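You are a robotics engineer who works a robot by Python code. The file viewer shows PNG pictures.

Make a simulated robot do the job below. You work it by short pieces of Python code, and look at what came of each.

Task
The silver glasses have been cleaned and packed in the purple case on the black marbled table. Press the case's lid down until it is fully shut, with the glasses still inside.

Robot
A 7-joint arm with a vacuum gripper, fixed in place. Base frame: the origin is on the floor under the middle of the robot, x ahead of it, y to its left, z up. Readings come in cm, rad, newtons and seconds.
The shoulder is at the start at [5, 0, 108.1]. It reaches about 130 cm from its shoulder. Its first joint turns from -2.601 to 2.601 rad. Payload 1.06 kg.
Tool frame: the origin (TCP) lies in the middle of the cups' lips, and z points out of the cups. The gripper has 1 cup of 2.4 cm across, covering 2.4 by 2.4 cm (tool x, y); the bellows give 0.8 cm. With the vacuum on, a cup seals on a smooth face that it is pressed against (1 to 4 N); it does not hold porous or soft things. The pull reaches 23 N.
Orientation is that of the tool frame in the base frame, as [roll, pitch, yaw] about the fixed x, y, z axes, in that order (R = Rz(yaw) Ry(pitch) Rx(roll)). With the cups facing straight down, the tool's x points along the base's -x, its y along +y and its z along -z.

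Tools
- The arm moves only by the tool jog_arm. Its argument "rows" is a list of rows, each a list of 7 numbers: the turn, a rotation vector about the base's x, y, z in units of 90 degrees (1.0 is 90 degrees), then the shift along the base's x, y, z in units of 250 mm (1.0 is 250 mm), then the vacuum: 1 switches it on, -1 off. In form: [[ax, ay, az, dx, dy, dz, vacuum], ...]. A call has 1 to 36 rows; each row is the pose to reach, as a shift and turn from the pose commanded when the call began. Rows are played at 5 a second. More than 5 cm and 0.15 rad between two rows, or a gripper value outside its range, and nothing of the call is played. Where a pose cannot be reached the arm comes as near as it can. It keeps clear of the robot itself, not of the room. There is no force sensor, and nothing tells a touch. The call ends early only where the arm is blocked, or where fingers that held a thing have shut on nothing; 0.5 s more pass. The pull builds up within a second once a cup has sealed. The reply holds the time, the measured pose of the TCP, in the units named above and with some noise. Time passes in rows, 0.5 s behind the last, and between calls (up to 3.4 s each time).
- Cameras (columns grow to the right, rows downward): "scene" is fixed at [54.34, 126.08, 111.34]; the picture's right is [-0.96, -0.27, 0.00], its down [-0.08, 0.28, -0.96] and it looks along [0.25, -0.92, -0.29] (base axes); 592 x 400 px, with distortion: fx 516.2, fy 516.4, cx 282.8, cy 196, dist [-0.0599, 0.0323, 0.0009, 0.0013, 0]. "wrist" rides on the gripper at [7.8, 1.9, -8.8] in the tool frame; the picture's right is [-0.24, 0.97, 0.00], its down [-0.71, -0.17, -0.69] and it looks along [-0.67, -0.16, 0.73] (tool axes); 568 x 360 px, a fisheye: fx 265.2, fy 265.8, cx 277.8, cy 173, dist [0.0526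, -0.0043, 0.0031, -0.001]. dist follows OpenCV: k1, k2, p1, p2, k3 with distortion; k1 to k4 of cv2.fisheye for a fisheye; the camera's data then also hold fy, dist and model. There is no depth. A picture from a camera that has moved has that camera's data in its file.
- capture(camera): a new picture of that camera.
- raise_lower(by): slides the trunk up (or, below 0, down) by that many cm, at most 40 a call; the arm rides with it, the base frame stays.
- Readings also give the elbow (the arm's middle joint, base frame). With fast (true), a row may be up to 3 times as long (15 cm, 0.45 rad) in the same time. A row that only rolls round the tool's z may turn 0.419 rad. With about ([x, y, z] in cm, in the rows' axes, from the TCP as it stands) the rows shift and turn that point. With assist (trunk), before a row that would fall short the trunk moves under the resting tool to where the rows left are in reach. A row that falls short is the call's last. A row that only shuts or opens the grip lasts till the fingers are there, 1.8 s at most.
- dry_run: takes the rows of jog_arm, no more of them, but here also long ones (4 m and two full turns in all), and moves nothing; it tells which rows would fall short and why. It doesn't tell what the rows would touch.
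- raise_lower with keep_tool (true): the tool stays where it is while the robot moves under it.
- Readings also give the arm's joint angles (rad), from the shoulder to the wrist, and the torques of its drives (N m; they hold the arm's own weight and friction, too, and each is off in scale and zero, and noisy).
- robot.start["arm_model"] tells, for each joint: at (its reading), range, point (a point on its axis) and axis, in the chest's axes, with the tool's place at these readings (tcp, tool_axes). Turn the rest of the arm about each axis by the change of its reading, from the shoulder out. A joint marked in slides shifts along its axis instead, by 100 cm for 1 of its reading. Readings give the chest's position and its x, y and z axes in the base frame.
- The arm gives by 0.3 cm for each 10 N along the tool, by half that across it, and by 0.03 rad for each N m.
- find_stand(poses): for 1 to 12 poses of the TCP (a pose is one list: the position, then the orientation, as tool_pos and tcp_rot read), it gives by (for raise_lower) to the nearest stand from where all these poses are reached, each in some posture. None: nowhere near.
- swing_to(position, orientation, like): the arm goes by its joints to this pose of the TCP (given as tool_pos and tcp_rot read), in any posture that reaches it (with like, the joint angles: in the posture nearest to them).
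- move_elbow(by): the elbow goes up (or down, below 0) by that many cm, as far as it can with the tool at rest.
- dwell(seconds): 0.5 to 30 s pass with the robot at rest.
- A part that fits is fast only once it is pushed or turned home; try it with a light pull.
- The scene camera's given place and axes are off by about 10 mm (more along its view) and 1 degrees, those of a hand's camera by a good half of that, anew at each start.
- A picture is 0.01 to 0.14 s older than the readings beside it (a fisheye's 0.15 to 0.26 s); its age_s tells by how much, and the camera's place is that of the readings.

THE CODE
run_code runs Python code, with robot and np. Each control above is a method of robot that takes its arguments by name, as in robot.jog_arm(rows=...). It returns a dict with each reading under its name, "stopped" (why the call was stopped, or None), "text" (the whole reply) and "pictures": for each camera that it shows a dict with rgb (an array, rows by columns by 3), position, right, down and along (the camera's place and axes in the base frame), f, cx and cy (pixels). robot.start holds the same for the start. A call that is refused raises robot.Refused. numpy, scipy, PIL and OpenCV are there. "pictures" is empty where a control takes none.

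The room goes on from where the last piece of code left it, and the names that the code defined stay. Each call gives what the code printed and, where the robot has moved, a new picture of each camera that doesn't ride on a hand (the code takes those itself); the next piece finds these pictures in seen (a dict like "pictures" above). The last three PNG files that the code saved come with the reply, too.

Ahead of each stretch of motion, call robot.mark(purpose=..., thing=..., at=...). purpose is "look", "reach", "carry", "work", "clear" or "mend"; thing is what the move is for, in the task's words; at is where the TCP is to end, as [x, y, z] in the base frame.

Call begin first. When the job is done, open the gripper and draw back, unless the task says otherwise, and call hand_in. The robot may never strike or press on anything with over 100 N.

Request:
begin()

```text
The code runs in /workdir/runs/start0.
time: 0.0
tool_pos: [56.56, 35.11, 98.78]
tcp_rot: [-3.141, 0.0, 3.141]
joint angles: [-0.597, 1.731, 0.077, 0.077, 0.0, -1.731, 0.597]
joint torques: [-1.1, 17.41, 4.14, 2.96, 0.12, 0.0, 0.15]
elbow: [48.4, 29.56, 116.54]
trunk travel left (down, up): [-57.6, 13.4]
chest position: [-0.12, -0.05, 108.06]
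chest axes: [[1.0, 0.0, 0.0], [0.0, 1.0, -0.0001], [0.0, 0.0001, 1.0]]
at 0 s; pictures: scene
```

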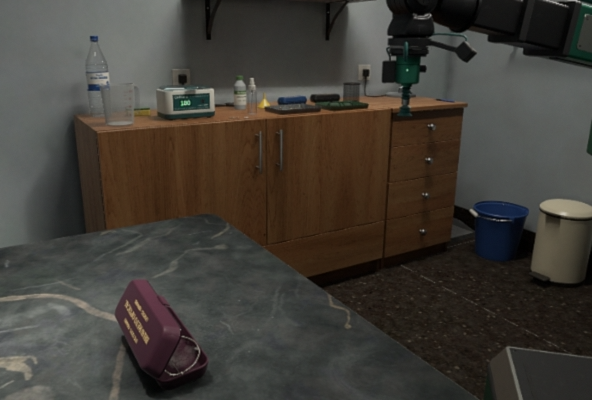

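```python
from PIL import Image
import cv2
print({k:(v if k!='pictures' else None) for k,v in robot.start.items()})
s=robot.capture(camera='scene'); w=robot.capture(camera='wrist')
S=s['pictures']['scene']; W=w['pictures']['wrist']
for P in (S,W): print({k:v for k,v in P.items() if k!='rgb'})
Image.fromarray(S['rgb']).crop((90,255,250,400)).resize((960,870),Image.BICUBIC).save('s.png')
Image.fromarray(W['rgb']).resize((1136,720),Image.BICUBIC).save('w.png')
```

```text
{'stopped': None, 'text': 'time: 0.0\ntool_pos: [56.56, 35.11, 98.78]\ntcp_rot: [-3.141, 0.0, 3.141]\njoint angles: [-0.597, 1.731, 0.077, 0.077, 0.0, -1.731, 0.597]\njoint torques: [-1.1, 17.41, 4.14, 2.96, 0.12, 0.0, 0.15]\nelbow: [48.4, 29.56, 116.54]\ntrunk travel left (down, up): [-57.6, 13.4]\nchest position: [-0.12, -0.05, 108.06]\nchest axes: [[1.0, 0.0, 0.0], [0.0, 1.0, -0.0001], [0.0, 0.0001, 1.0]]', 'time': 0.0, 'tool_pos': [56.56, 35.11, 98.78], 'tcp_rot': [-3.141, 0.0, 3.141], 'joint angles': [-0.597, 1.731, 0.077, 0.077, 0.0, -1.731, 0.597], 'joint torques': [-1.1, 17.41, 4.14, 2.96, 0.12, 0.0, 0.15], 'elbow': [48.4, 29.56, 116.54], 'trunk travel left (down, up)': [-57.6, 13.4], 'chest position': [-0.12, -0.05, 108.06], 'chest axes': [[1.0, 0.0, 0.0], [0.0, 1.0, -0.0001], [0.0, 0.0001, 1.0]], 'pictures': None, 'arm_model': {'at': [-0.59778, 1.73084, 0.0761, 0.0761, 0.0, -1.73084, 0.59778], 'range': [[-2.56563, 2.56563], [0.66323, 2.40855], [0.0, 0.31416], [0.0, 0.31416], [-2.86234, 2.86234], [-2.00713, 2.00713], [-3.00197, 3.00197]], 'point': [[5.0, -0.01, -12.99], [5.0, -0.01, 0.01], [40.6, 24.22, 6.96], [48.44, 29.56, 8.49], [48.44, 29.56, 8.49], [56.6, 35.12, 10.09], [56.61, 35.12, 3.59]], 'axis': [[0.0, 0.0001, -1.0], [0.5628, -0.8266, -0.0001], [0.816, 0.5556, 0.1594], [0.816, 0.5556, 0.1594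], [0.816, 0.5556, 0.1594], [0.5628, -0.8266, -0.0001], [0.0, 0.0001, -1.0]], 'slides': [False, False, True, True, False, False, False], 'tcp': [56.61, 35.12, -9.21], 'tool_axes': [[-1.0, 0.0, 0.0], [0.0, 1.0, 0.0001], [0.0, 0.0001, -1.0]]}}
{'position': array([ 54.34, 126.08, 111.34]), 'right': array([-0.9639, -0.2662,  0.    ]), 'down': array([-0.0775,  0.2806, -0.9567]), 'along': array([ 0.2546, -0.9222, -0.2911]), 'f': 516.2, 'cx': 282.8, 'cy': 196.0, 'fy': 516.4, 'dist': array([-0.0599,  0.0323,  0.0009,  0.0013,  0.    ]), 'model': 'radial', 'age_s': 0.113}
{'position': array([ 48.67,  37.05, 107.68]), 'right': array([2.351e-01, 9.719e-01, 6.000e-04]), 'down': array([ 0.7086, -0.1717,  0.6845]), 'along': array([ 0.6653, -0.1605, -0.7291]), 'f': 265.2, 'cx': 277.8, 'cy': 173.0, 'fy': 265.8, 'dist': array([ 0.0526, -0.0043,  0.0031, -0.001 ]), 'model': 'fisheye', 'age_s': 0.193}
at 0 s; pictures: s.png, w.png
```

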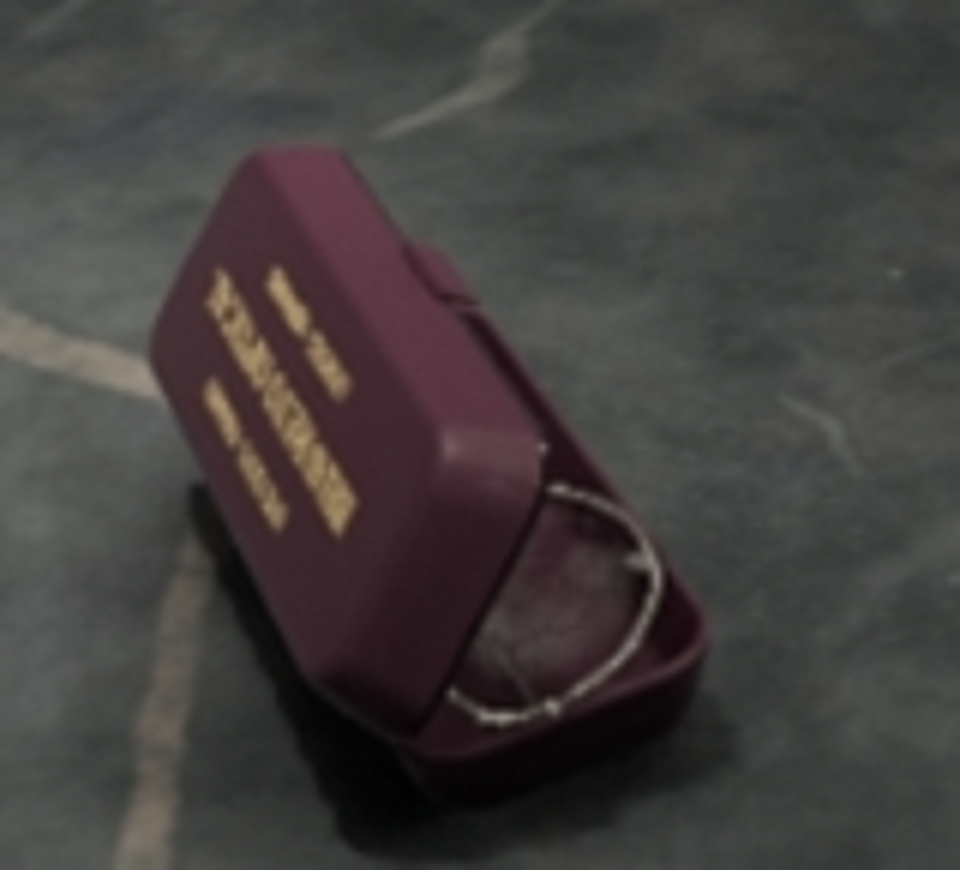

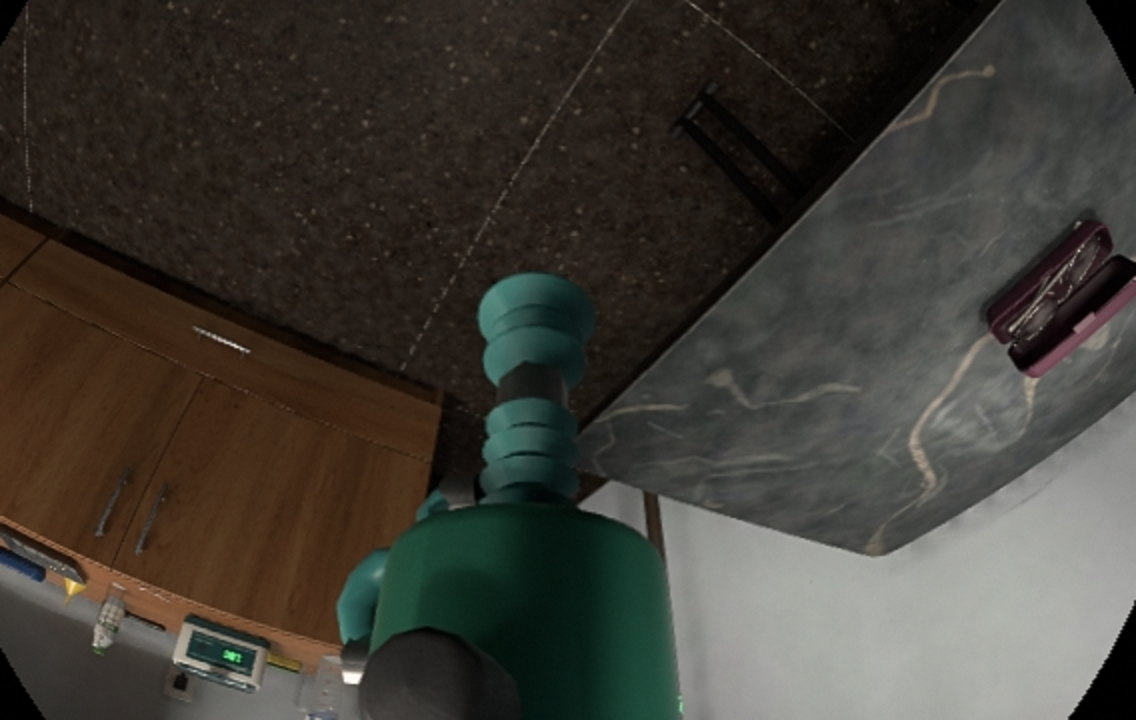

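```python
def ray(P,u,v):
    K=np.array([[P['f'],0,P['cx']],[0,P['fy'],P['cy']],[0,0,1.]])
    p=np.array([[[u,v]]],float)
    if P['model']=='fisheye': x,y=cv2.fisheye.undistortPoints(p,K,np.array(P['dist']))[0,0]
    else: x,y=cv2.undistortPoints(p,K,np.array(P['dist']))[0,0]
    d=x*P['right']+y*P['down']+P['along']
    return np.array(P['position']),d/np.linalg.norm(d)
def proj(P,X):
    X=np.atleast_2d(X)-P['position']
    c=np.stack([X@P['right'],X@P['down'],X@P['along']],1)
    K=np.array([[P['f'],0,P['cx']],[0,P['fy'],P['cy']],[0,0,1.]])
    if P['model']=='fisheye': return cv2.fisheye.projectPoints(c[None],np.zeros(3),np.zeros(3),K,np.array(P['dist']))[0][0]
    return cv2.projectPoints(c,np.zeros(3),np.zeros(3),K,np.array(P['dist']))[0][:,0]
def tri(*rs):
    A=np.zeros((3,3));b=np.zeros(3)
    for o,d in rs:
        M=np.eye(3)-np.outer(d,d);A+=M;b+=M@o
    X=np.linalg.solve(A,b)
    return X,[np.linalg.norm(np.cross(X-o,d)) for o,d in rs]
def avg(cam,n=8):
    Ps=[robot.capture(camera=cam)['pictures'][cam] for i in range(n)]
    P=dict(Ps[-1]);P['rgb']=np.mean([p['rgb'] for p in Ps],0)
    return P
def zoom(P,box,k,name,g=0.7,pts=None,lines=None):
    im=(255*(np.clip(P['rgb'],0,255)/255.)**g).astype(np.uint8)
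    x0,y0,x1,y1=box
    z=cv2.resize(im[y0:y1,x0:x1],None,fx=k,fy=k,interpolation=cv2.INTER_CUBIC)
    f=lambda u,v:(int(round((u-x0+.5)*k-.5)),int(round((v-y0+.5)*k-.5)))
    for u in range((x0+9)//10*10,x1,10):
        p=f(u,y0);cv2.line(z,(p[0],0),(p[0],8),(255,255,0),1);cv2.putText(z,str(u),(p[0]-12,20),0,.35,(255,255,0))
    for v in range((y0+9)//10*10,y1,10):
        p=f(x0,v);cv2.line(z,(0,p[1]),(8,p[1]),(255,255,0),1);cv2.putText(z,str(v),(10,p[1]+4),0,.35,(255,255,0))
    if pts is not None:
        for u,v in proj(P,np.array(pts)): cv2.circle(z,f(u,v),3,(0,255,0),1)
    if lines is not None:
        for L in lines:
            q=np.array([f(u,v) for u,v in proj(P,np.array(L))]);cv2.polylines(z,[q],False,(0,255,255),1)
    Image.fromarray(z).save(name)
S0=avg('scene');W0=avg('wrist')
zoom(S0,(100,265,230,400),8,'s.png');zoom(W0,(470,90,568,210),9,'w.png')
print(robot.capture(camera='scene')['text'])
for n,a,b in [('table corner',(211,213),(290,215)),('vein',(348,325),(494,36)),('lid far corner',(137,280),(516,187)),('base near front',(207,361),(549,111))]:
    print(n,tri(ray(S0,*a),ray(W0,*b)))
```

```text
taken
table corner (array([95.84673349, 28.73185069, 73.60618271]), [np.float64(2.360420757247098), np.float64(2.360420757247087)])
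vein (array([61.188245  , 65.66641883, 74.82751697]), [np.float64(0.9118215501640426), np.float64(0.9118215501640574)])
lid far corner (array([87.26733768, 74.43176828, 81.92189901]), [np.float64(0.6502942433410502), np.float64(0.6502942433410734)])
base near front (array([74.59270423, 81.3818044 , 76.98468469]), [np.float64(0.9467638396511509), np.float64(0.9467638396511079)])
at 0 s; pictures: s.png, w.png
```

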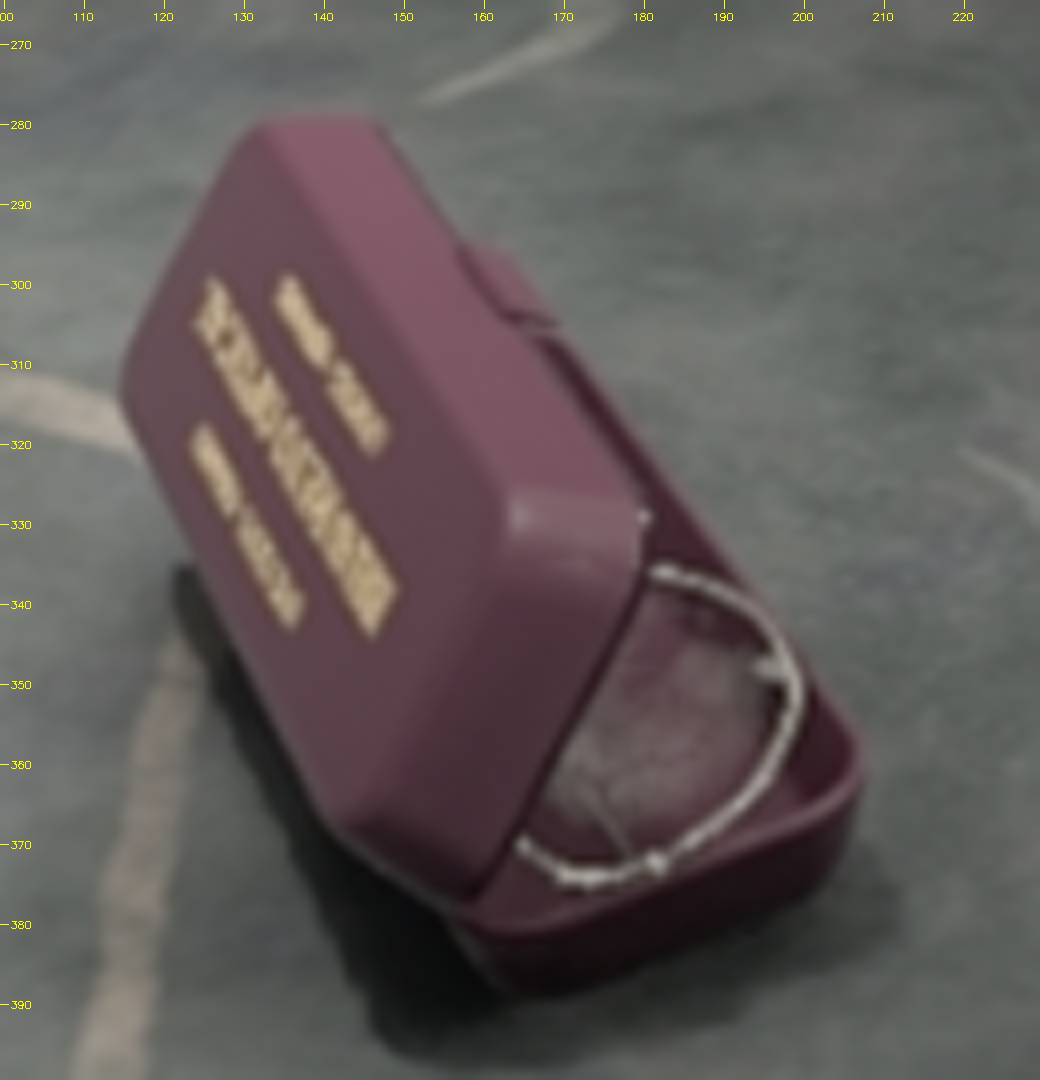

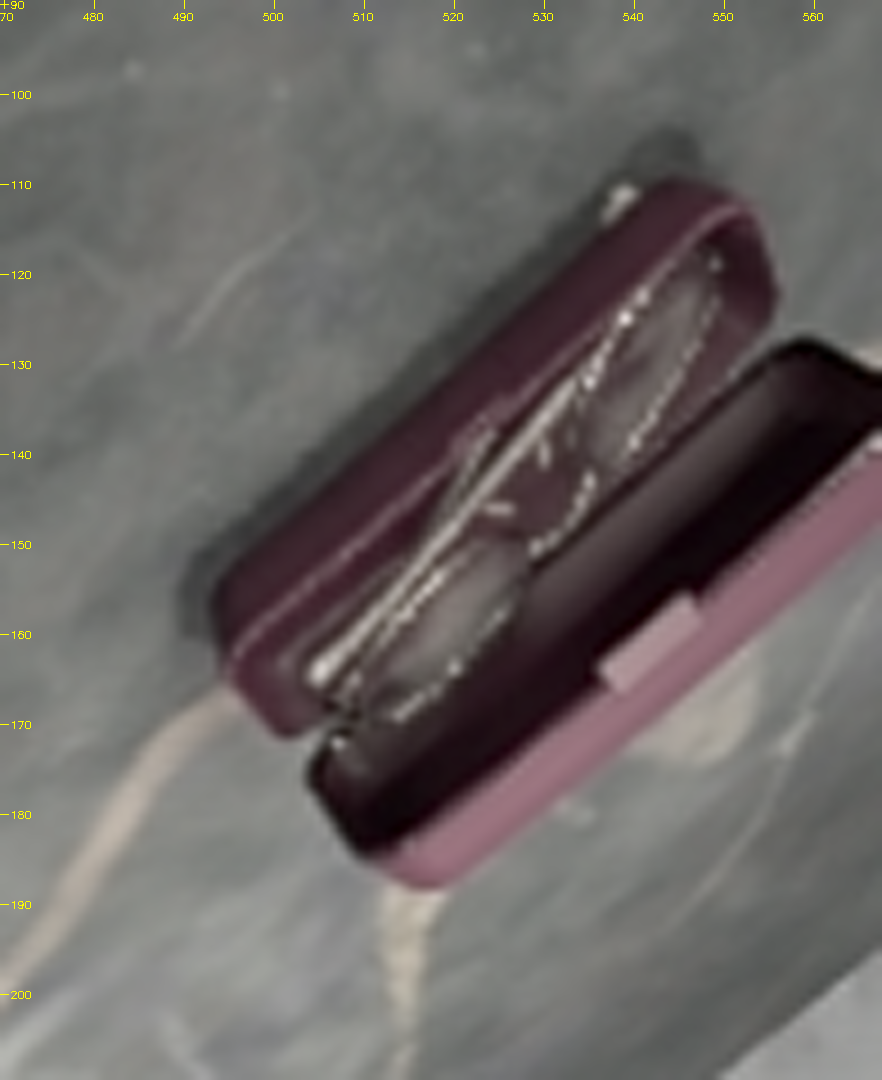

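```python
def topview(P,z,x0=50,x1=130,y0=20,y1=110,k=10,g=0.7):
    xs=np.arange(x0,x1,1/k);ys=np.arange(y1,y0,-1/k)
    X,Y=np.meshgrid(xs,ys);pts=np.stack([X.ravel(),Y.ravel(),np.full(X.size,z)],1)
    uv=proj(P,pts).reshape(X.shape+(2,)).astype(np.float32)
    im=(255*(np.clip(P['rgb'],0,255)/255.)**g).astype(np.uint8)
    o=cv2.remap(im,uv[...,0],uv[...,1],cv2.INTER_CUBIC)
    for x in range(x0,x1,10):
        for y in range(y1,y0,-10):
            p=(int((x-x0)*k),int((y1-y)*k));cv2.drawMarker(o,p,(255,255,0),0,6);cv2.putText(o,f'{x},{y}',(p[0]+2,p[1]+11),0,.3,(255,255,0))
    return o
Image.fromarray(topview(S0,74.5)).save('a.png');Image.fromarray(topview(W0,74.5)).save('b.png')
zoom(S0,(370,20,490,130),8,'s.png',pts=[[56.56,35.11,98.78],[56.56,35.11,104],[56.56,35.11,110],W0['position']])
```

```text
at 0 s; pictures: a.png, b.png, s.png
```

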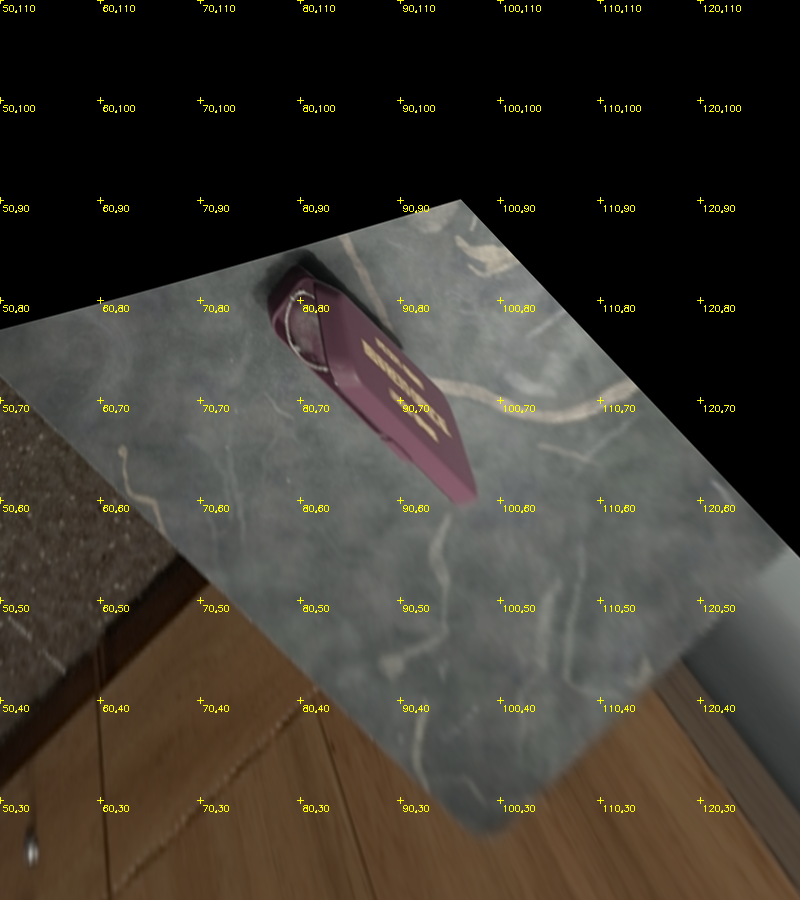

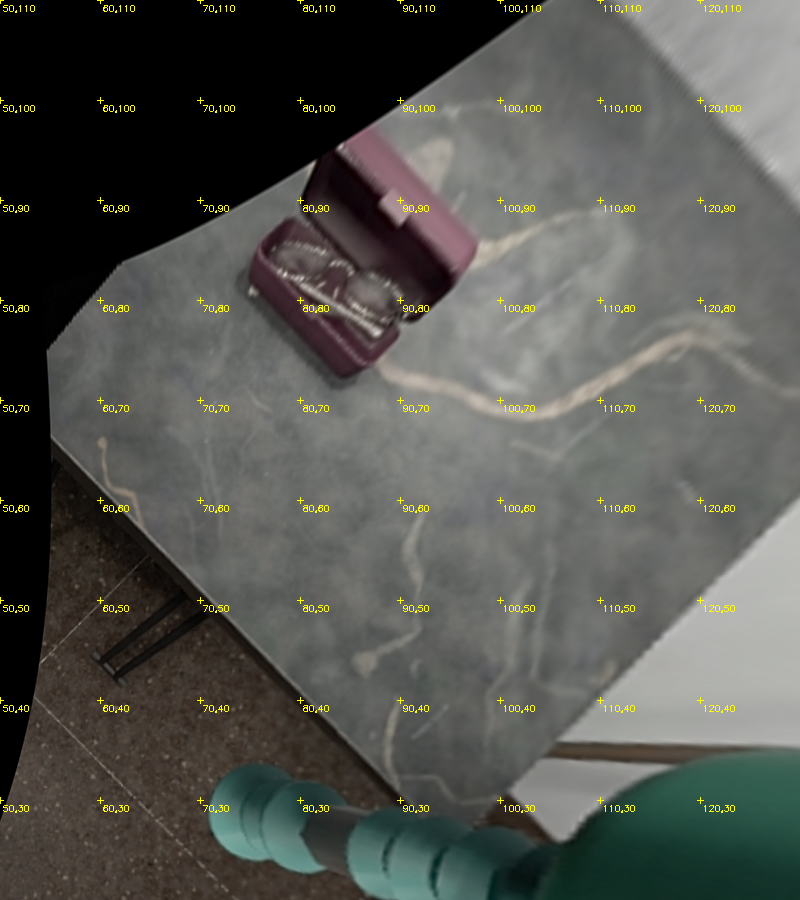

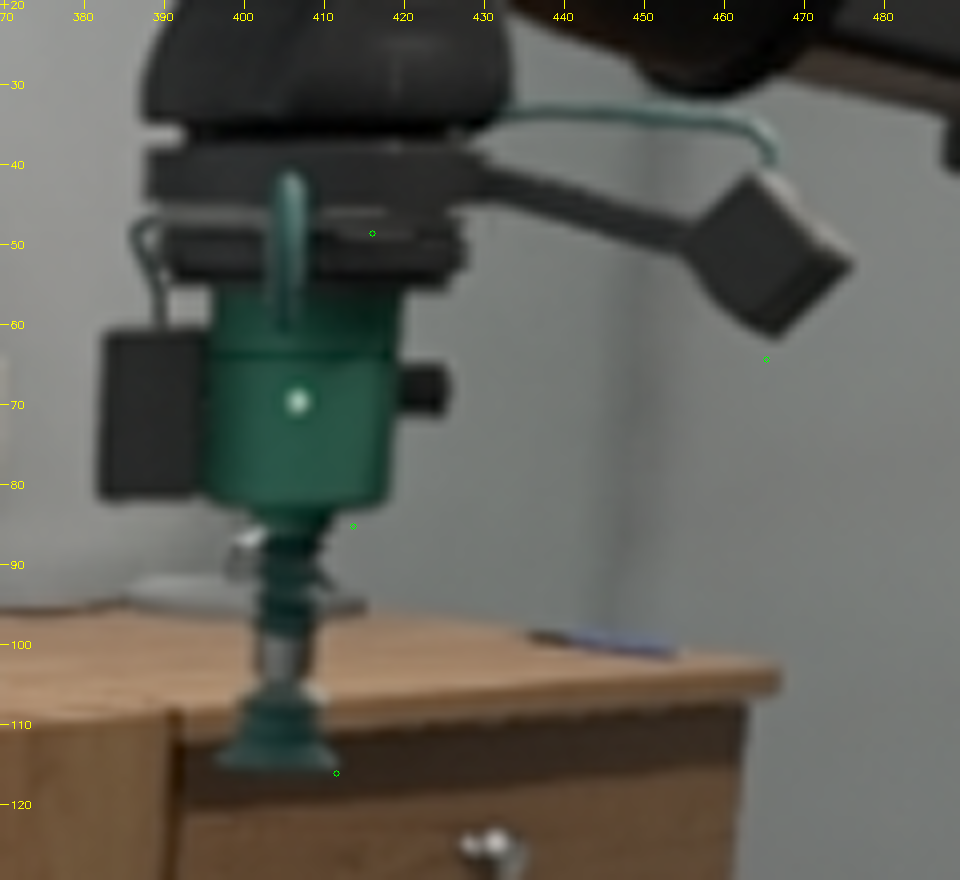

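```python
from scipy.optimize import least_squares
from scipy.spatial.transform import Rotation as Rot
def top_raw(P,z,x0,x1,y0,y1,k):
    xs=np.arange(x0,x1,1/k);ys=np.arange(y1,y0,-1/k)
    X,Y=np.meshgrid(xs,ys);pts=np.stack([X.ravel(),Y.ravel(),np.full(X.size,z)],1)
    uv=proj(P,pts).reshape(X.shape+(2,)).astype(np.float32)
    g=cv2.remap(P['rgb'][...,0].astype(np.float32),uv[...,0],uv[...,1],cv2.INTER_CUBIC)
    return cv2.GaussianBlur(g,(0,0),2)
def match(A,B,z,x,y,dx,dy,r=2.5,s=1.5,k=10):
    a=top_raw(A,z,x-r,x+r,y-r,y+r,k);b=top_raw(B,z,x+dx-r-s,x+dx+r+s,y+dy-r-s,y+dy+r+s,k)
    m=cv2.matchTemplate(b,a,cv2.TM_CCOEFF_NORMED);_,mx,_,l=cv2.minMaxLoc(m)
    X=np.array([x+dx-s+l[0]/k,y+dy+s-l[1]/k,z])
    return mx,proj(A,[x,y,z])[0],proj(B,X)[0],X
M=[]
for x,y,r in [(62.8,64.8,1.5),(65.5,60.5,1.2),(77.5,69.5,2.5),(94,57,3),(89.5,44,2.5),(94,47,3),(105,69,3.5),(108,64.5,3),(103,72,3),(72.5,64,3),(107,42.5,3),(104.5,50,3),(112,70,2),(75,75,2)]:
    m=match(S0,W0,74.5,x,y,-2.7,.5,r);print(x,y,round(m[0],2),(m[3][:2]-[x,y]).round(2))
    if m[0]>.75:M.append(m)
zoom(W0,(225,125,315,265),7,'w.png',pts=[np.array([56.56+1.2*np.cos(a),35.11+1.2*np.sin(a),98.78]) for a in np.arange(0,6.28,.3)])
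```

```text
62.8 64.8 0.99 [-2.   0.9]
65.5 60.5 0.99 [-2.   0.7]
77.5 69.5 0.99 [-2.1  0.7]
94 57 0.98 [-2.6  0.4]
89.5 44 0.99 [-2.7  0.3]
94 47 0.98 [-2.7  0.3]
105 69 0.99 [-2.7  0.3]
108 64.5 0.98 [-2.9  0.2]
103 72 0.99 [-2.6  0.4]
72.5 64 1.0 [-2.1  0.7]
107 42.5 0.99 [-3.2  0.1]
104.5 50 0.99 [-3.1  0.1]
112 70 0.84 [-3.   0.1]
75 75 0.99 [-2.   0.9]
at 0 s; pictures: w.png
```

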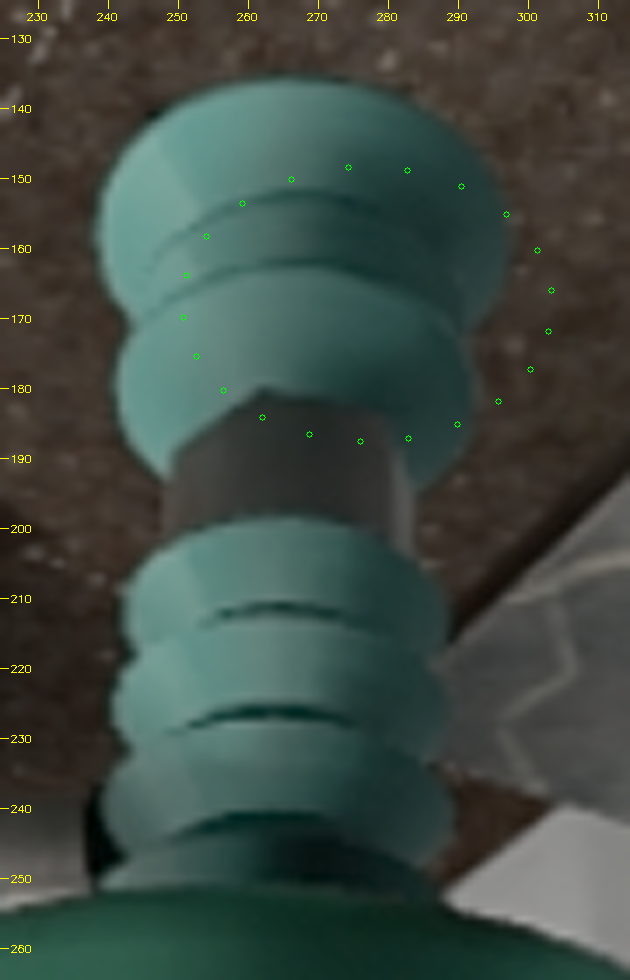

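```python
def Rt(r): return Rot.from_euler('xyz',r['tcp_rot']).as_matrix()
def corr(P,p,R=np.eye(3)):
    Q=dict(P);D=Rot.from_rotvec(R@np.radians(p[3:6])).as_matrix()
    Q['position']=P['position']+R@p[:3]
    for k in('right','down','along'):Q[k]=D@P[k]
    return Q
R0=Rt(robot.start);T0=np.array(robot.start['tool_pos'])
def onz(P,uv,z):
    o,d=ray(P,*uv);return o+d*(z-o[2])/d[2]
def res(p):
    A=corr(S0,p[:6]);B=corr(W0,p[6:12],R0);z=p[12]
    r=list(p[:3]/.8)+list(p[3:6]/.7)+list(p[6:9]/.4)+list(p[9:12]/.4)
    for m in M: r+=list((onz(A,m[1],z)-onz(B,m[2],z))[:2]/.12)
    r+=list((proj(A,T0)[0]-[404.1,114.5])/.7)
    r+=list((proj(B,T0)[0]-[267.7,157.7])/2)
    return np.array(r)
o=least_squares(res,np.r_[np.zeros(12),74.5]);pc=o.x;print(pc.round(2),o.cost,np.sqrt(np.diag(np.linalg.inv(o.jac.T@o.jac))).round(2))
SA=corr(S0,pc[:6]);WA=corr(W0,pc[6:12],R0);zt=pc[12]
# case model: c=(x,y,phi,L,W,Hb,Hl,rad,theta); u = toward hinge, v = along the length
def rr(L,W,r,n=8):
    o=[]
    for i,(a,b) in enumerate([(1,1),(-1,1),(-1,-1),(1,-1)]):
        for t in np.linspace(i*np.pi/2,(i+1)*np.pi/2,n): o.append([a*(W/2-r)+r*np.cos(t),b*(L/2-r)+r*np.sin(t)])
    return np.array(o+[o[0]])
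def case(c,zt,th=None):
    x,y,phi,L,W_,Hb,Hl,r,t=c[:9]
    t=np.radians(t if th is None else th);phi=np.radians(phi)
    u=np.array([np.cos(phi),np.sin(phi),0]);v=np.array([-u[1],u[0],0]);z=np.array([0,0,1.]);O=np.array([x,y,zt])
    q=rr(L,W_,r);B=lambda h:O+q[:,:1]*u+q[:,1:]*v+h*z
    e=c[9];H=O+(W_/2+e)*u+Hb*z;a=-u*np.cos(t)+z*np.sin(t);n=u*np.sin(t)+z*np.cos(t)
    Ld=lambda h:H+(W_/2+e-q[:,:1])*a+q[:,1:]*v+h*n
    return [B(0),B(Hb),Ld(0),Ld(Hl)]
def dpoly(q,p):
    a=q[:-1];b=q[1:];t=np.clip(((p-a)*(b-a)).sum(1)/(((b-a)**2).sum(1)+1e-9),0,1)
    d=np.linalg.norm(a+t[:,None]*(b-a)-p,axis=1);i=d.argmin()
    e=b[i]-a[i];f=p-a[i]
    return d[i]*np.sign(e[0]*f[1]-e[1]*f[0])
zs=lambda x,y:np.array([100+(x+.5)/8-.5,265+(y+.5)/8-.5]);zw=lambda x,y:np.array([470+(x+.5)/9-.5,90+(y+.5)/9-.5])
obsS={0:[(540,997),(680,955),(800,905)],1:[(520,935),(660,885),(800,830),(866,765),(760,600),(640,430)],2:[(490,880),(560,745),(630,610),(632,490),(560,385),(420,185),(370,120)],3:[(270,120),(190,230),(120,380),(190,550),(300,780),(345,825),(420,700),(505,520),(380,310)]}
obsW={0:[(215,600),(330,478),(500,328),(670,180)],1:[(228,665),(350,540),(600,318),(735,203),(778,290),(285,738)],2:[(305,775),(365,858),(500,757),(800,505),(800,338),(680,425)],3:[(430,888),(600,765),(800,597)]}
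def resc(c):
    Ls=case(c,zt);r=[]
    for P,ob,f in((SA,obsS,zs),(WA,obsW,zw)):
        for i,ps in ob.items():
            q=proj(P,Ls[i]);r+=[dpoly(q,f(*p)) for p in ps]
    return np.r_[r,c[9]/.3]
o=least_squares(resc,[81.5,78.5,42,15.5,6,2.2,2,1,58,0.1],loss='soft_l1');c=o.x;print(c.round(2),o.fun.round(1))
zoom(SA,(100,265,230,400),8,'s.png',lines=case(c,zt));zoom(WA,(470,90,568,210),9,'w.png',lines=case(c,zt))
```

```text
[-4.50e-01  2.80e-01 -9.30e-01 -4.70e-01  7.00e-02 -5.30e-01 -6.60e-01
  3.10e-01  5.00e-02  5.70e-01 -4.60e-01 -6.00e-02  7.45e+01] 6.600914375584709 [0.52 0.78 0.25 0.11 0.15 0.32 0.17 0.13 0.21 0.19 0.14 0.32 0.25]
[81.14 77.53 43.71 14.38  5.37  1.95  2.19 -0.71 62.3   0.19] [-2.8 -2.6 -4.2 -0.1  3.1  1.4  0.2  1.1  0.9 -0.2 -0.4  0.8  0.6  0.4
 -0.2  0.1 -0.3 -0.8 -0.2  0.4  0.2 -2.4 -0.1  0.6 -1.  -2.3 -4.5 -4.8
 -0.2  0.9 -2.7 -2.8  1.7  1.5  0.1 -1.2 -0.  -1.2 -1.6 -1.2  1.7  2.
  0.4  0.4  0.6]
at 0 s; pictures: s.png, w.png
```

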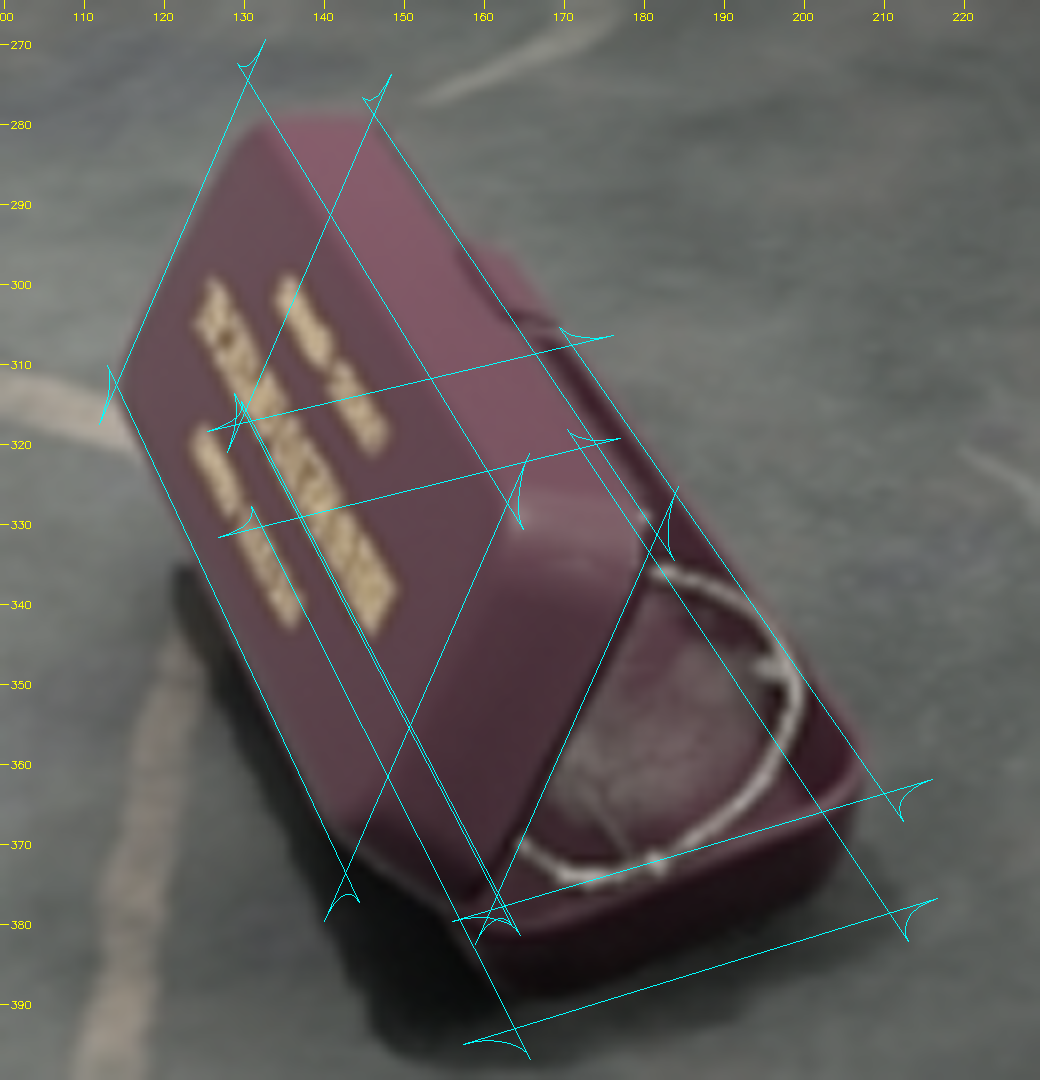

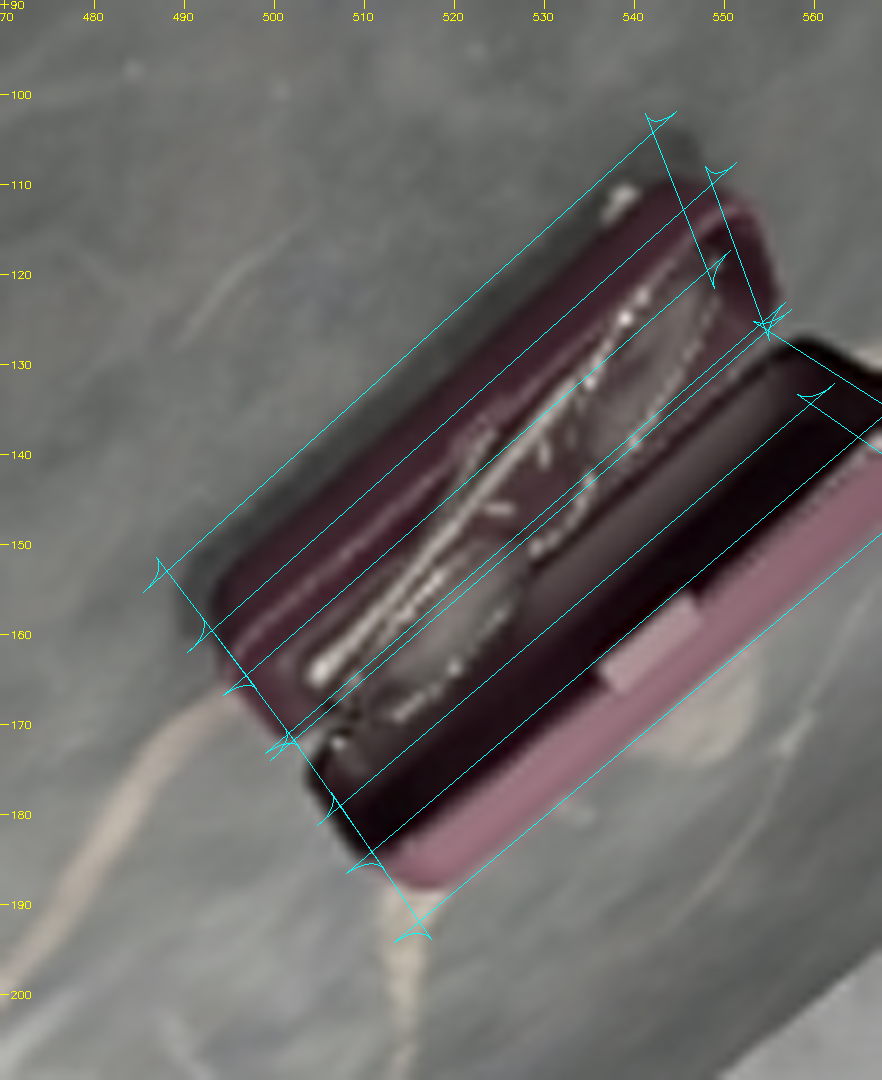

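```python
def resc(c):
    Ls=case(c,c[10]);r=[]
    for P,ob,f in((SA,obsS,zs),(WA,obsW,zw)):
        for i,ps in ob.items():
            q=proj(P,Ls[i]);r+=[dpoly(q,f(*p)) for p in ps]
    return np.r_[r,c[9]/.3]
best=None;rng=np.random.default_rng(0)
lo=[75,70,30,12,4,1,1,.5,40,-.5,73];hi=[90,85,55,18,8,3.5,3.5,2,80,1,76.5]
for i in range(25):
    x0=np.array([81.5,78.2,43,14.6,5.5,1.9,2,1,61,0.1,74.7])+rng.normal(size=11)*[.4,.4,1,.3,.2,.1,.1,.1,2,.05,.2]
    o=least_squares(resc,x0,loss='soft_l1',bounds=(lo,hi))
    if best is None or o.cost<best.cost:best=o
c=best.x;print(c.round(2),best.cost,best.fun.round(1))
zoom(SA,(100,265,230,400),8,'s.png',lines=case(c,c[10]));zoom(WA,(470,90,568,210),9,'w.png',lines=case(c,c[10]))
def ori(yaw,tilt=0,phi=43):
    v=np.array([-np.sin(np.radians(phi)),np.cos(np.radians(phi)),0])
    return Rot.from_rotvec(v*np.radians(tilt))*Rot.from_euler('z',yaw,degrees=True)*Rot.from_matrix(np.diag([-1.,1,-1]))
for p,t in [([81,78,78.5],0),([83,80,83],0),([85,82,82],0),([84,81,82],-10),([83,80,82],20)]:
    print(p,t,robot.find_stand(poses=[p+list(ori(43,t).as_euler('xyz'))])['text'])
```

```text
[81.14 77.81 43.42 15.15  5.38  1.32  2.04  0.89 62.03  0.1  75.4 ] 19.56261909993725 [ 1.3  0.7 -0.9  4.1  1.8  0.1  1.   1.6  1.2 -0.7 -1.1 -0.   1.2  0.8
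 -0.1 -0.3 -1.  -1.5  0.4  0.7  0.2 -2.6 -1.8  0.1 -1.5 -1.4  0.  -0.1
 -0.4  0.  -0.8 -0.8 -0.8 -0.3 -0.  -0.3 -0.7  0.2 -0.1  0.7  0.2  2.8
  1.2  1.2  0.3]
[81, 78, 78.5] 0 by: None
[83, 80, 83] 0 by: None
[85, 82, 82] 0 by: None
[84, 81, 82] -10 by: None
[83, 80, 82] 20 by: None
at 0 s; pictures: scene, s.png, w.png
```

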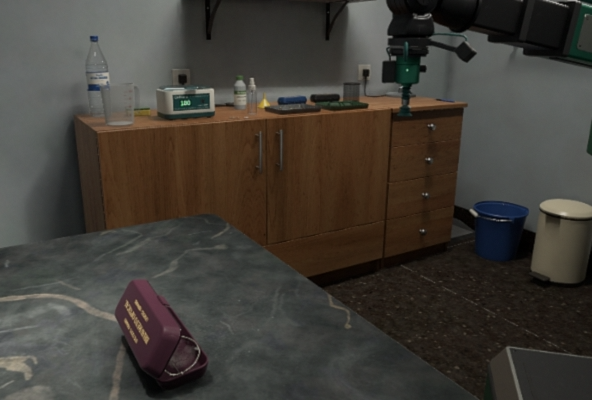

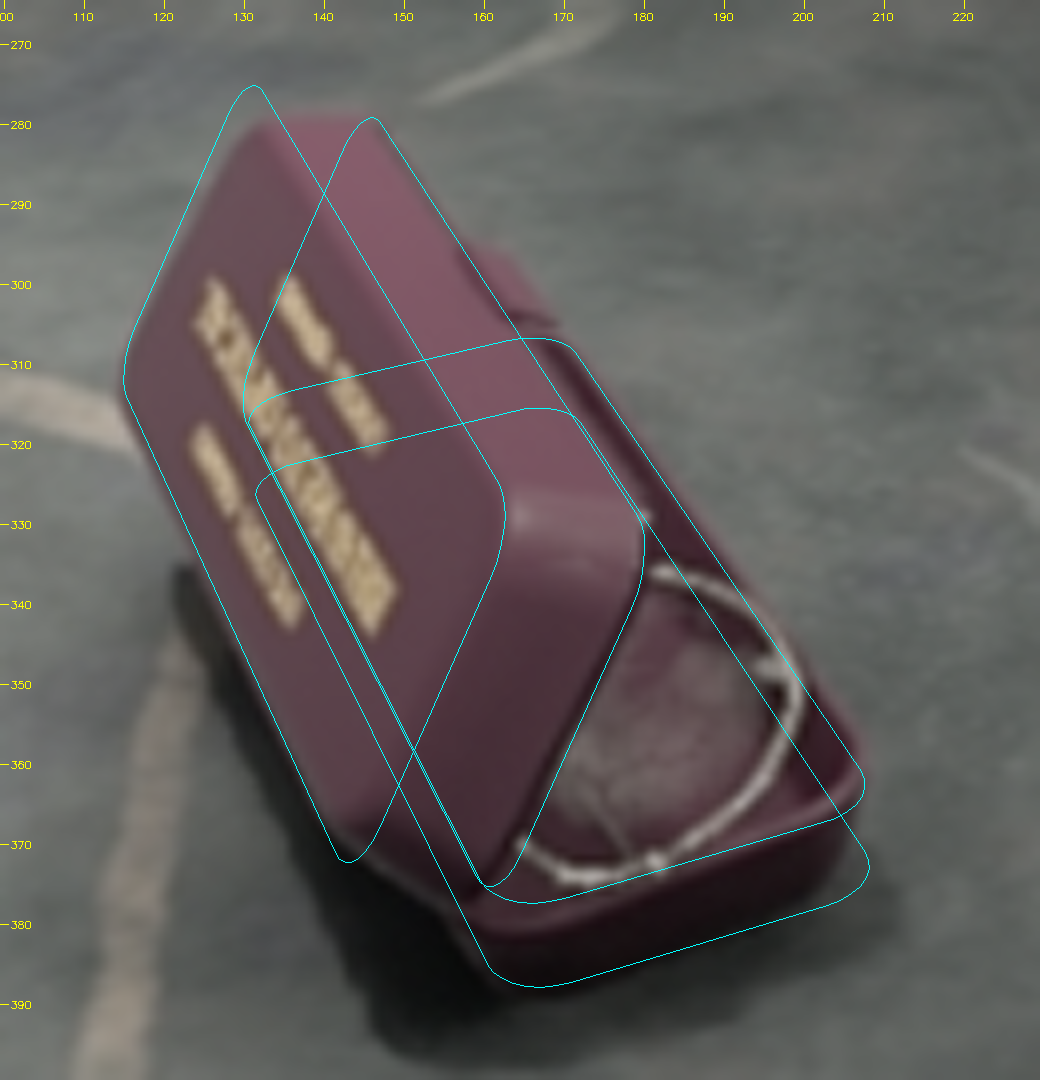

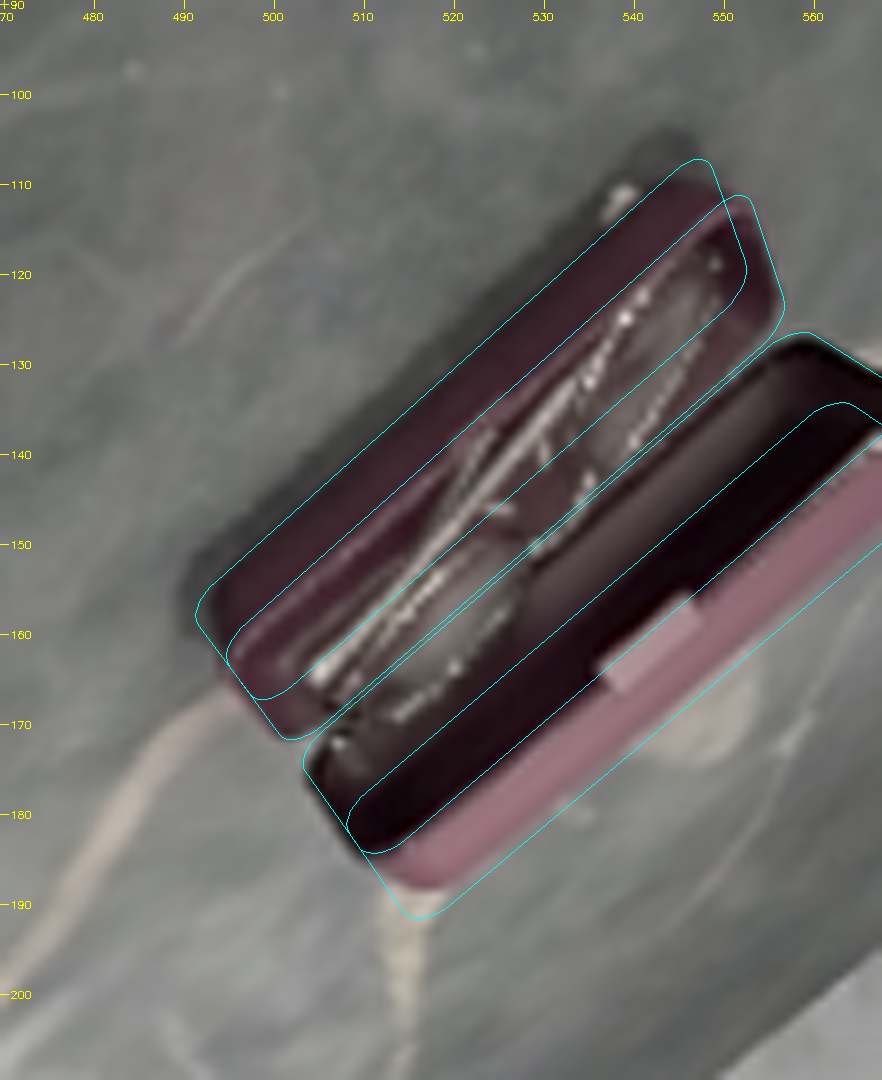

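```python
cur_p=T0.copy();cur_R=Rot.from_matrix(np.diag([-1.,1,-1]))
def row(p,R,vac=-1): return list((R*cur_R.inv()).as_rotvec()/(np.pi/2))+list((np.array(p)-cur_p)/25)+[vac]
for p,t in [([75,72,85],0),([79,76,78.5],0),([81,78,78.5],0),([83,80,83],0),([84,81,82],-10),([84,81,82],-20),([84,81,82],-30)]:
    R=ori(43,t)
    print(p,t,np.hypot(p[0]-5,p[1]).round(1),robot.dry_run(rows=[row(p,R)])['text'],'|',robot.find_stand(poses=[p+list(R.as_euler('xyz'))])['text'])
print(ori(43,-20).as_matrix()[:,2])
```

```text
[75, 72, 85] 0 100.4 every row is in reach | by: 0.0
[79, 76, 78.5] 0 106.1 every row is in reach | by: None
[81, 78, 78.5] 0 108.9 every row is in reach | by: None
[83, 80, 83] 0 111.7 would fall short: row 1 (row 1: joint 3, 4 at its end (1 is at the shoulder); short by 0.7 cm and 0.0 rad; no clear posture reaches the last pose from here; with assist the robot looks for a place from which the rows are in reach) | by: None
[84, 81, 82] -10 113.1 every row is in reach | by: None
[84, 81, 82] -20 113.1 every row is in reach | by: None
[84, 81, 82] -30 113.1 every row is in reach | by: 0.0
[ 0.2501377   0.23325718 -0.93969262]
at 0 s; pictures: scene
```

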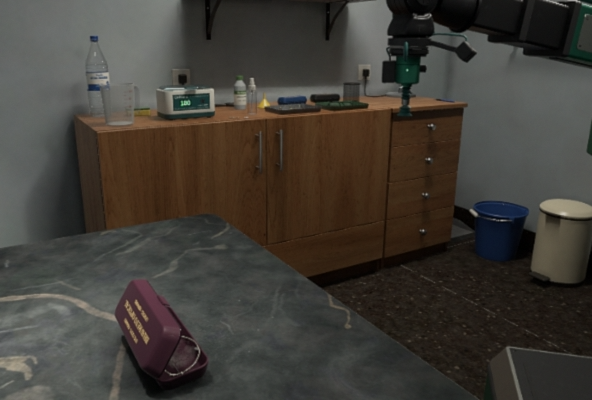

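```python
from scipy.spatial.transform import Slerp
C=np.array([81.15,77.85,0]);phi=43.4
U=np.array([np.cos(np.radians(phi)),np.sin(np.radians(phi)),0]);V=np.array([-U[1],U[0],0]);Z=np.array([0,0,1.])
def play(poses,dry=False):
    global cur_p,cur_R
    rows=[row(p,R) for p,R in poses]
    if dry: return robot.dry_run(rows=rows)['text']
    r=robot.jog_arm(rows=rows);print(r['text'],r['stopped'])
    cur_p=np.array(poses[-1][0]);cur_R=poses[-1][1]
    return r
A=C-6.5*U-1.0*V+89*Z;RA=ori(42,-9,phi)
ctrl=A-13*U-7*V+4*Z
sl=Slerp([0,1],Rot.concatenate([cur_R,RA]));poses=[]
for t in np.linspace(0,1,19)[1:]:
    s=t*t*(3-2*t);poses.append(((1-s)**2*cur_p+2*s*(1-s)*ctrl+s*s*A,sl(s)))
print(np.linalg.norm(np.diff([cur_p]+[p for p,_ in poses],axis=0),axis=1).max())
d=play(poses,True);print(d)
if d.startswith('every'):
    robot.mark(purpose='reach',thing="the purple case's lid",at=[float(x) for x in A])
    r1=play(poses)
    S1=avg('scene');W1=avg('wrist');R1=Rt(r1);T1=np.array(r1['tool_pos'])
    zoom(corr(W1,pc[6:12],R1),(0,0,568,360),2,'w.png')
    zoom(corr(W1,pc[6:12],R1),(190,20,450,220),4,'w2.png',lines=case(c,c[10]))
```

```text
3.8311860252263847
every row is in reach
time: 4.2
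tool_pos: [77.24, 72.69, 89.01]
tcp_rot: [3.138, 0.152, -2.407]
joint angles: [-0.789, 1.571, 0.257, 0.257, -0.005, -1.419, 0.054]
joint torques: [-1.15, 28.21, -1.6, -1.06, 0.1, 0.11, 0.2]
elbow: [67.97, 63.36, 108.26]
joints allow a turn about the tool's z of: [2.793, -2.967]
trunk travel left (down, up): [-57.6, 13.4]
chest position: [-0.13, -0.05, 108.06]
chest axes: [[1.0, 0.0, 0.0001], [0.0, 1.0, -0.0001], [-0.0001, 0.0001, 1.0]] None
at 4 s; pictures: scene, w.png, w2.png
```

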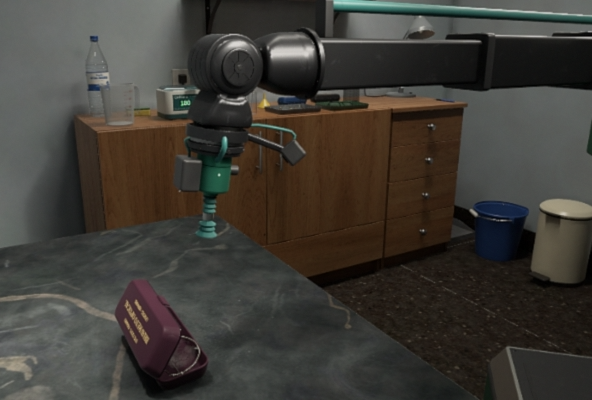

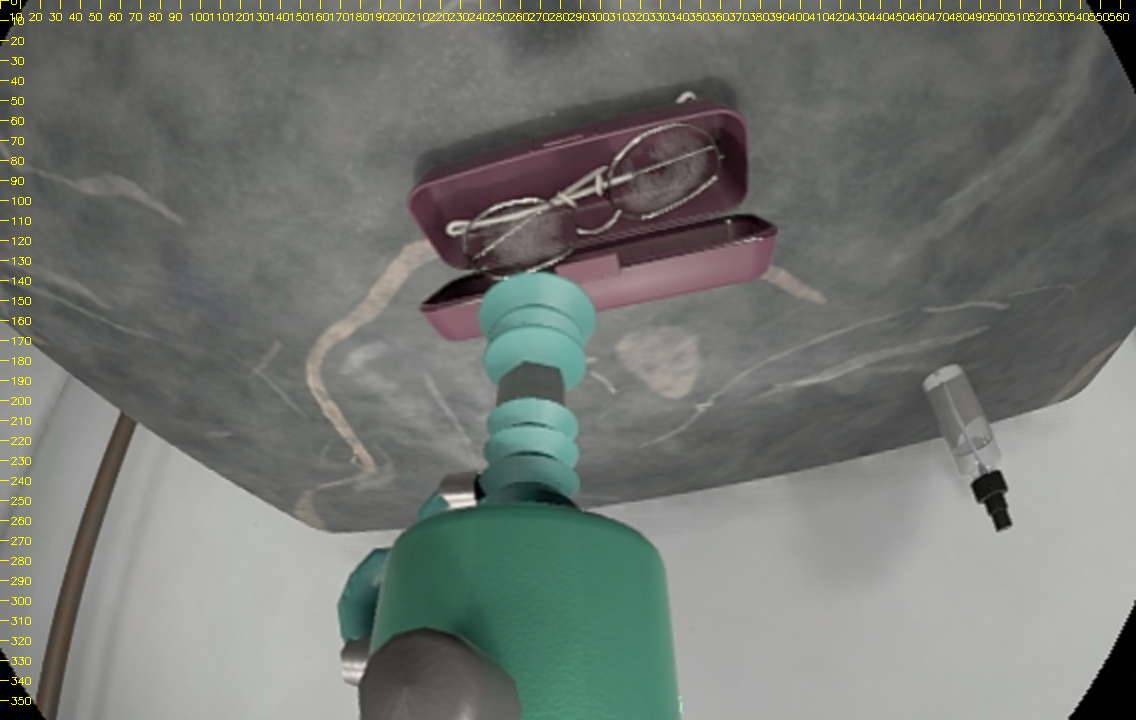

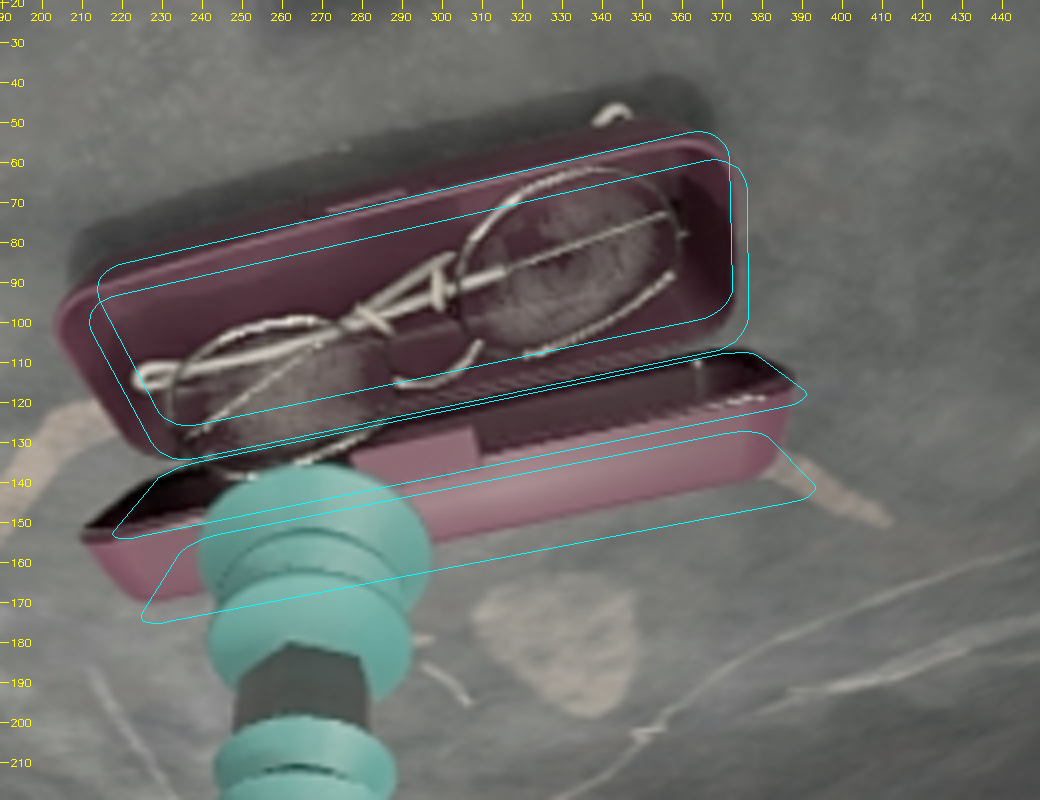

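```python
WB=corr(W1,pc[6:12],R1)
print(tri(ray(WA,538.5,111.5),ray(WB,343,47.5)))
zoom(WB,(270,30,400,140),8,'w.png')
zoom(corr(S1,pc[:6]),(170,180,250,250),10,'s.png',pts=[T1])
Image.fromarray(np.hstack([topview(P,74.5,66,116,55,110,9) for P in (SA,WA,WB)])).save('a.png')
```

```text
(array([74.96630064, 78.98193832, 75.63478509]), [np.float64(0.10612890003909363), np.float64(0.10612890003912875)])
at 4 s; pictures: w.png, s.png, a.png
```

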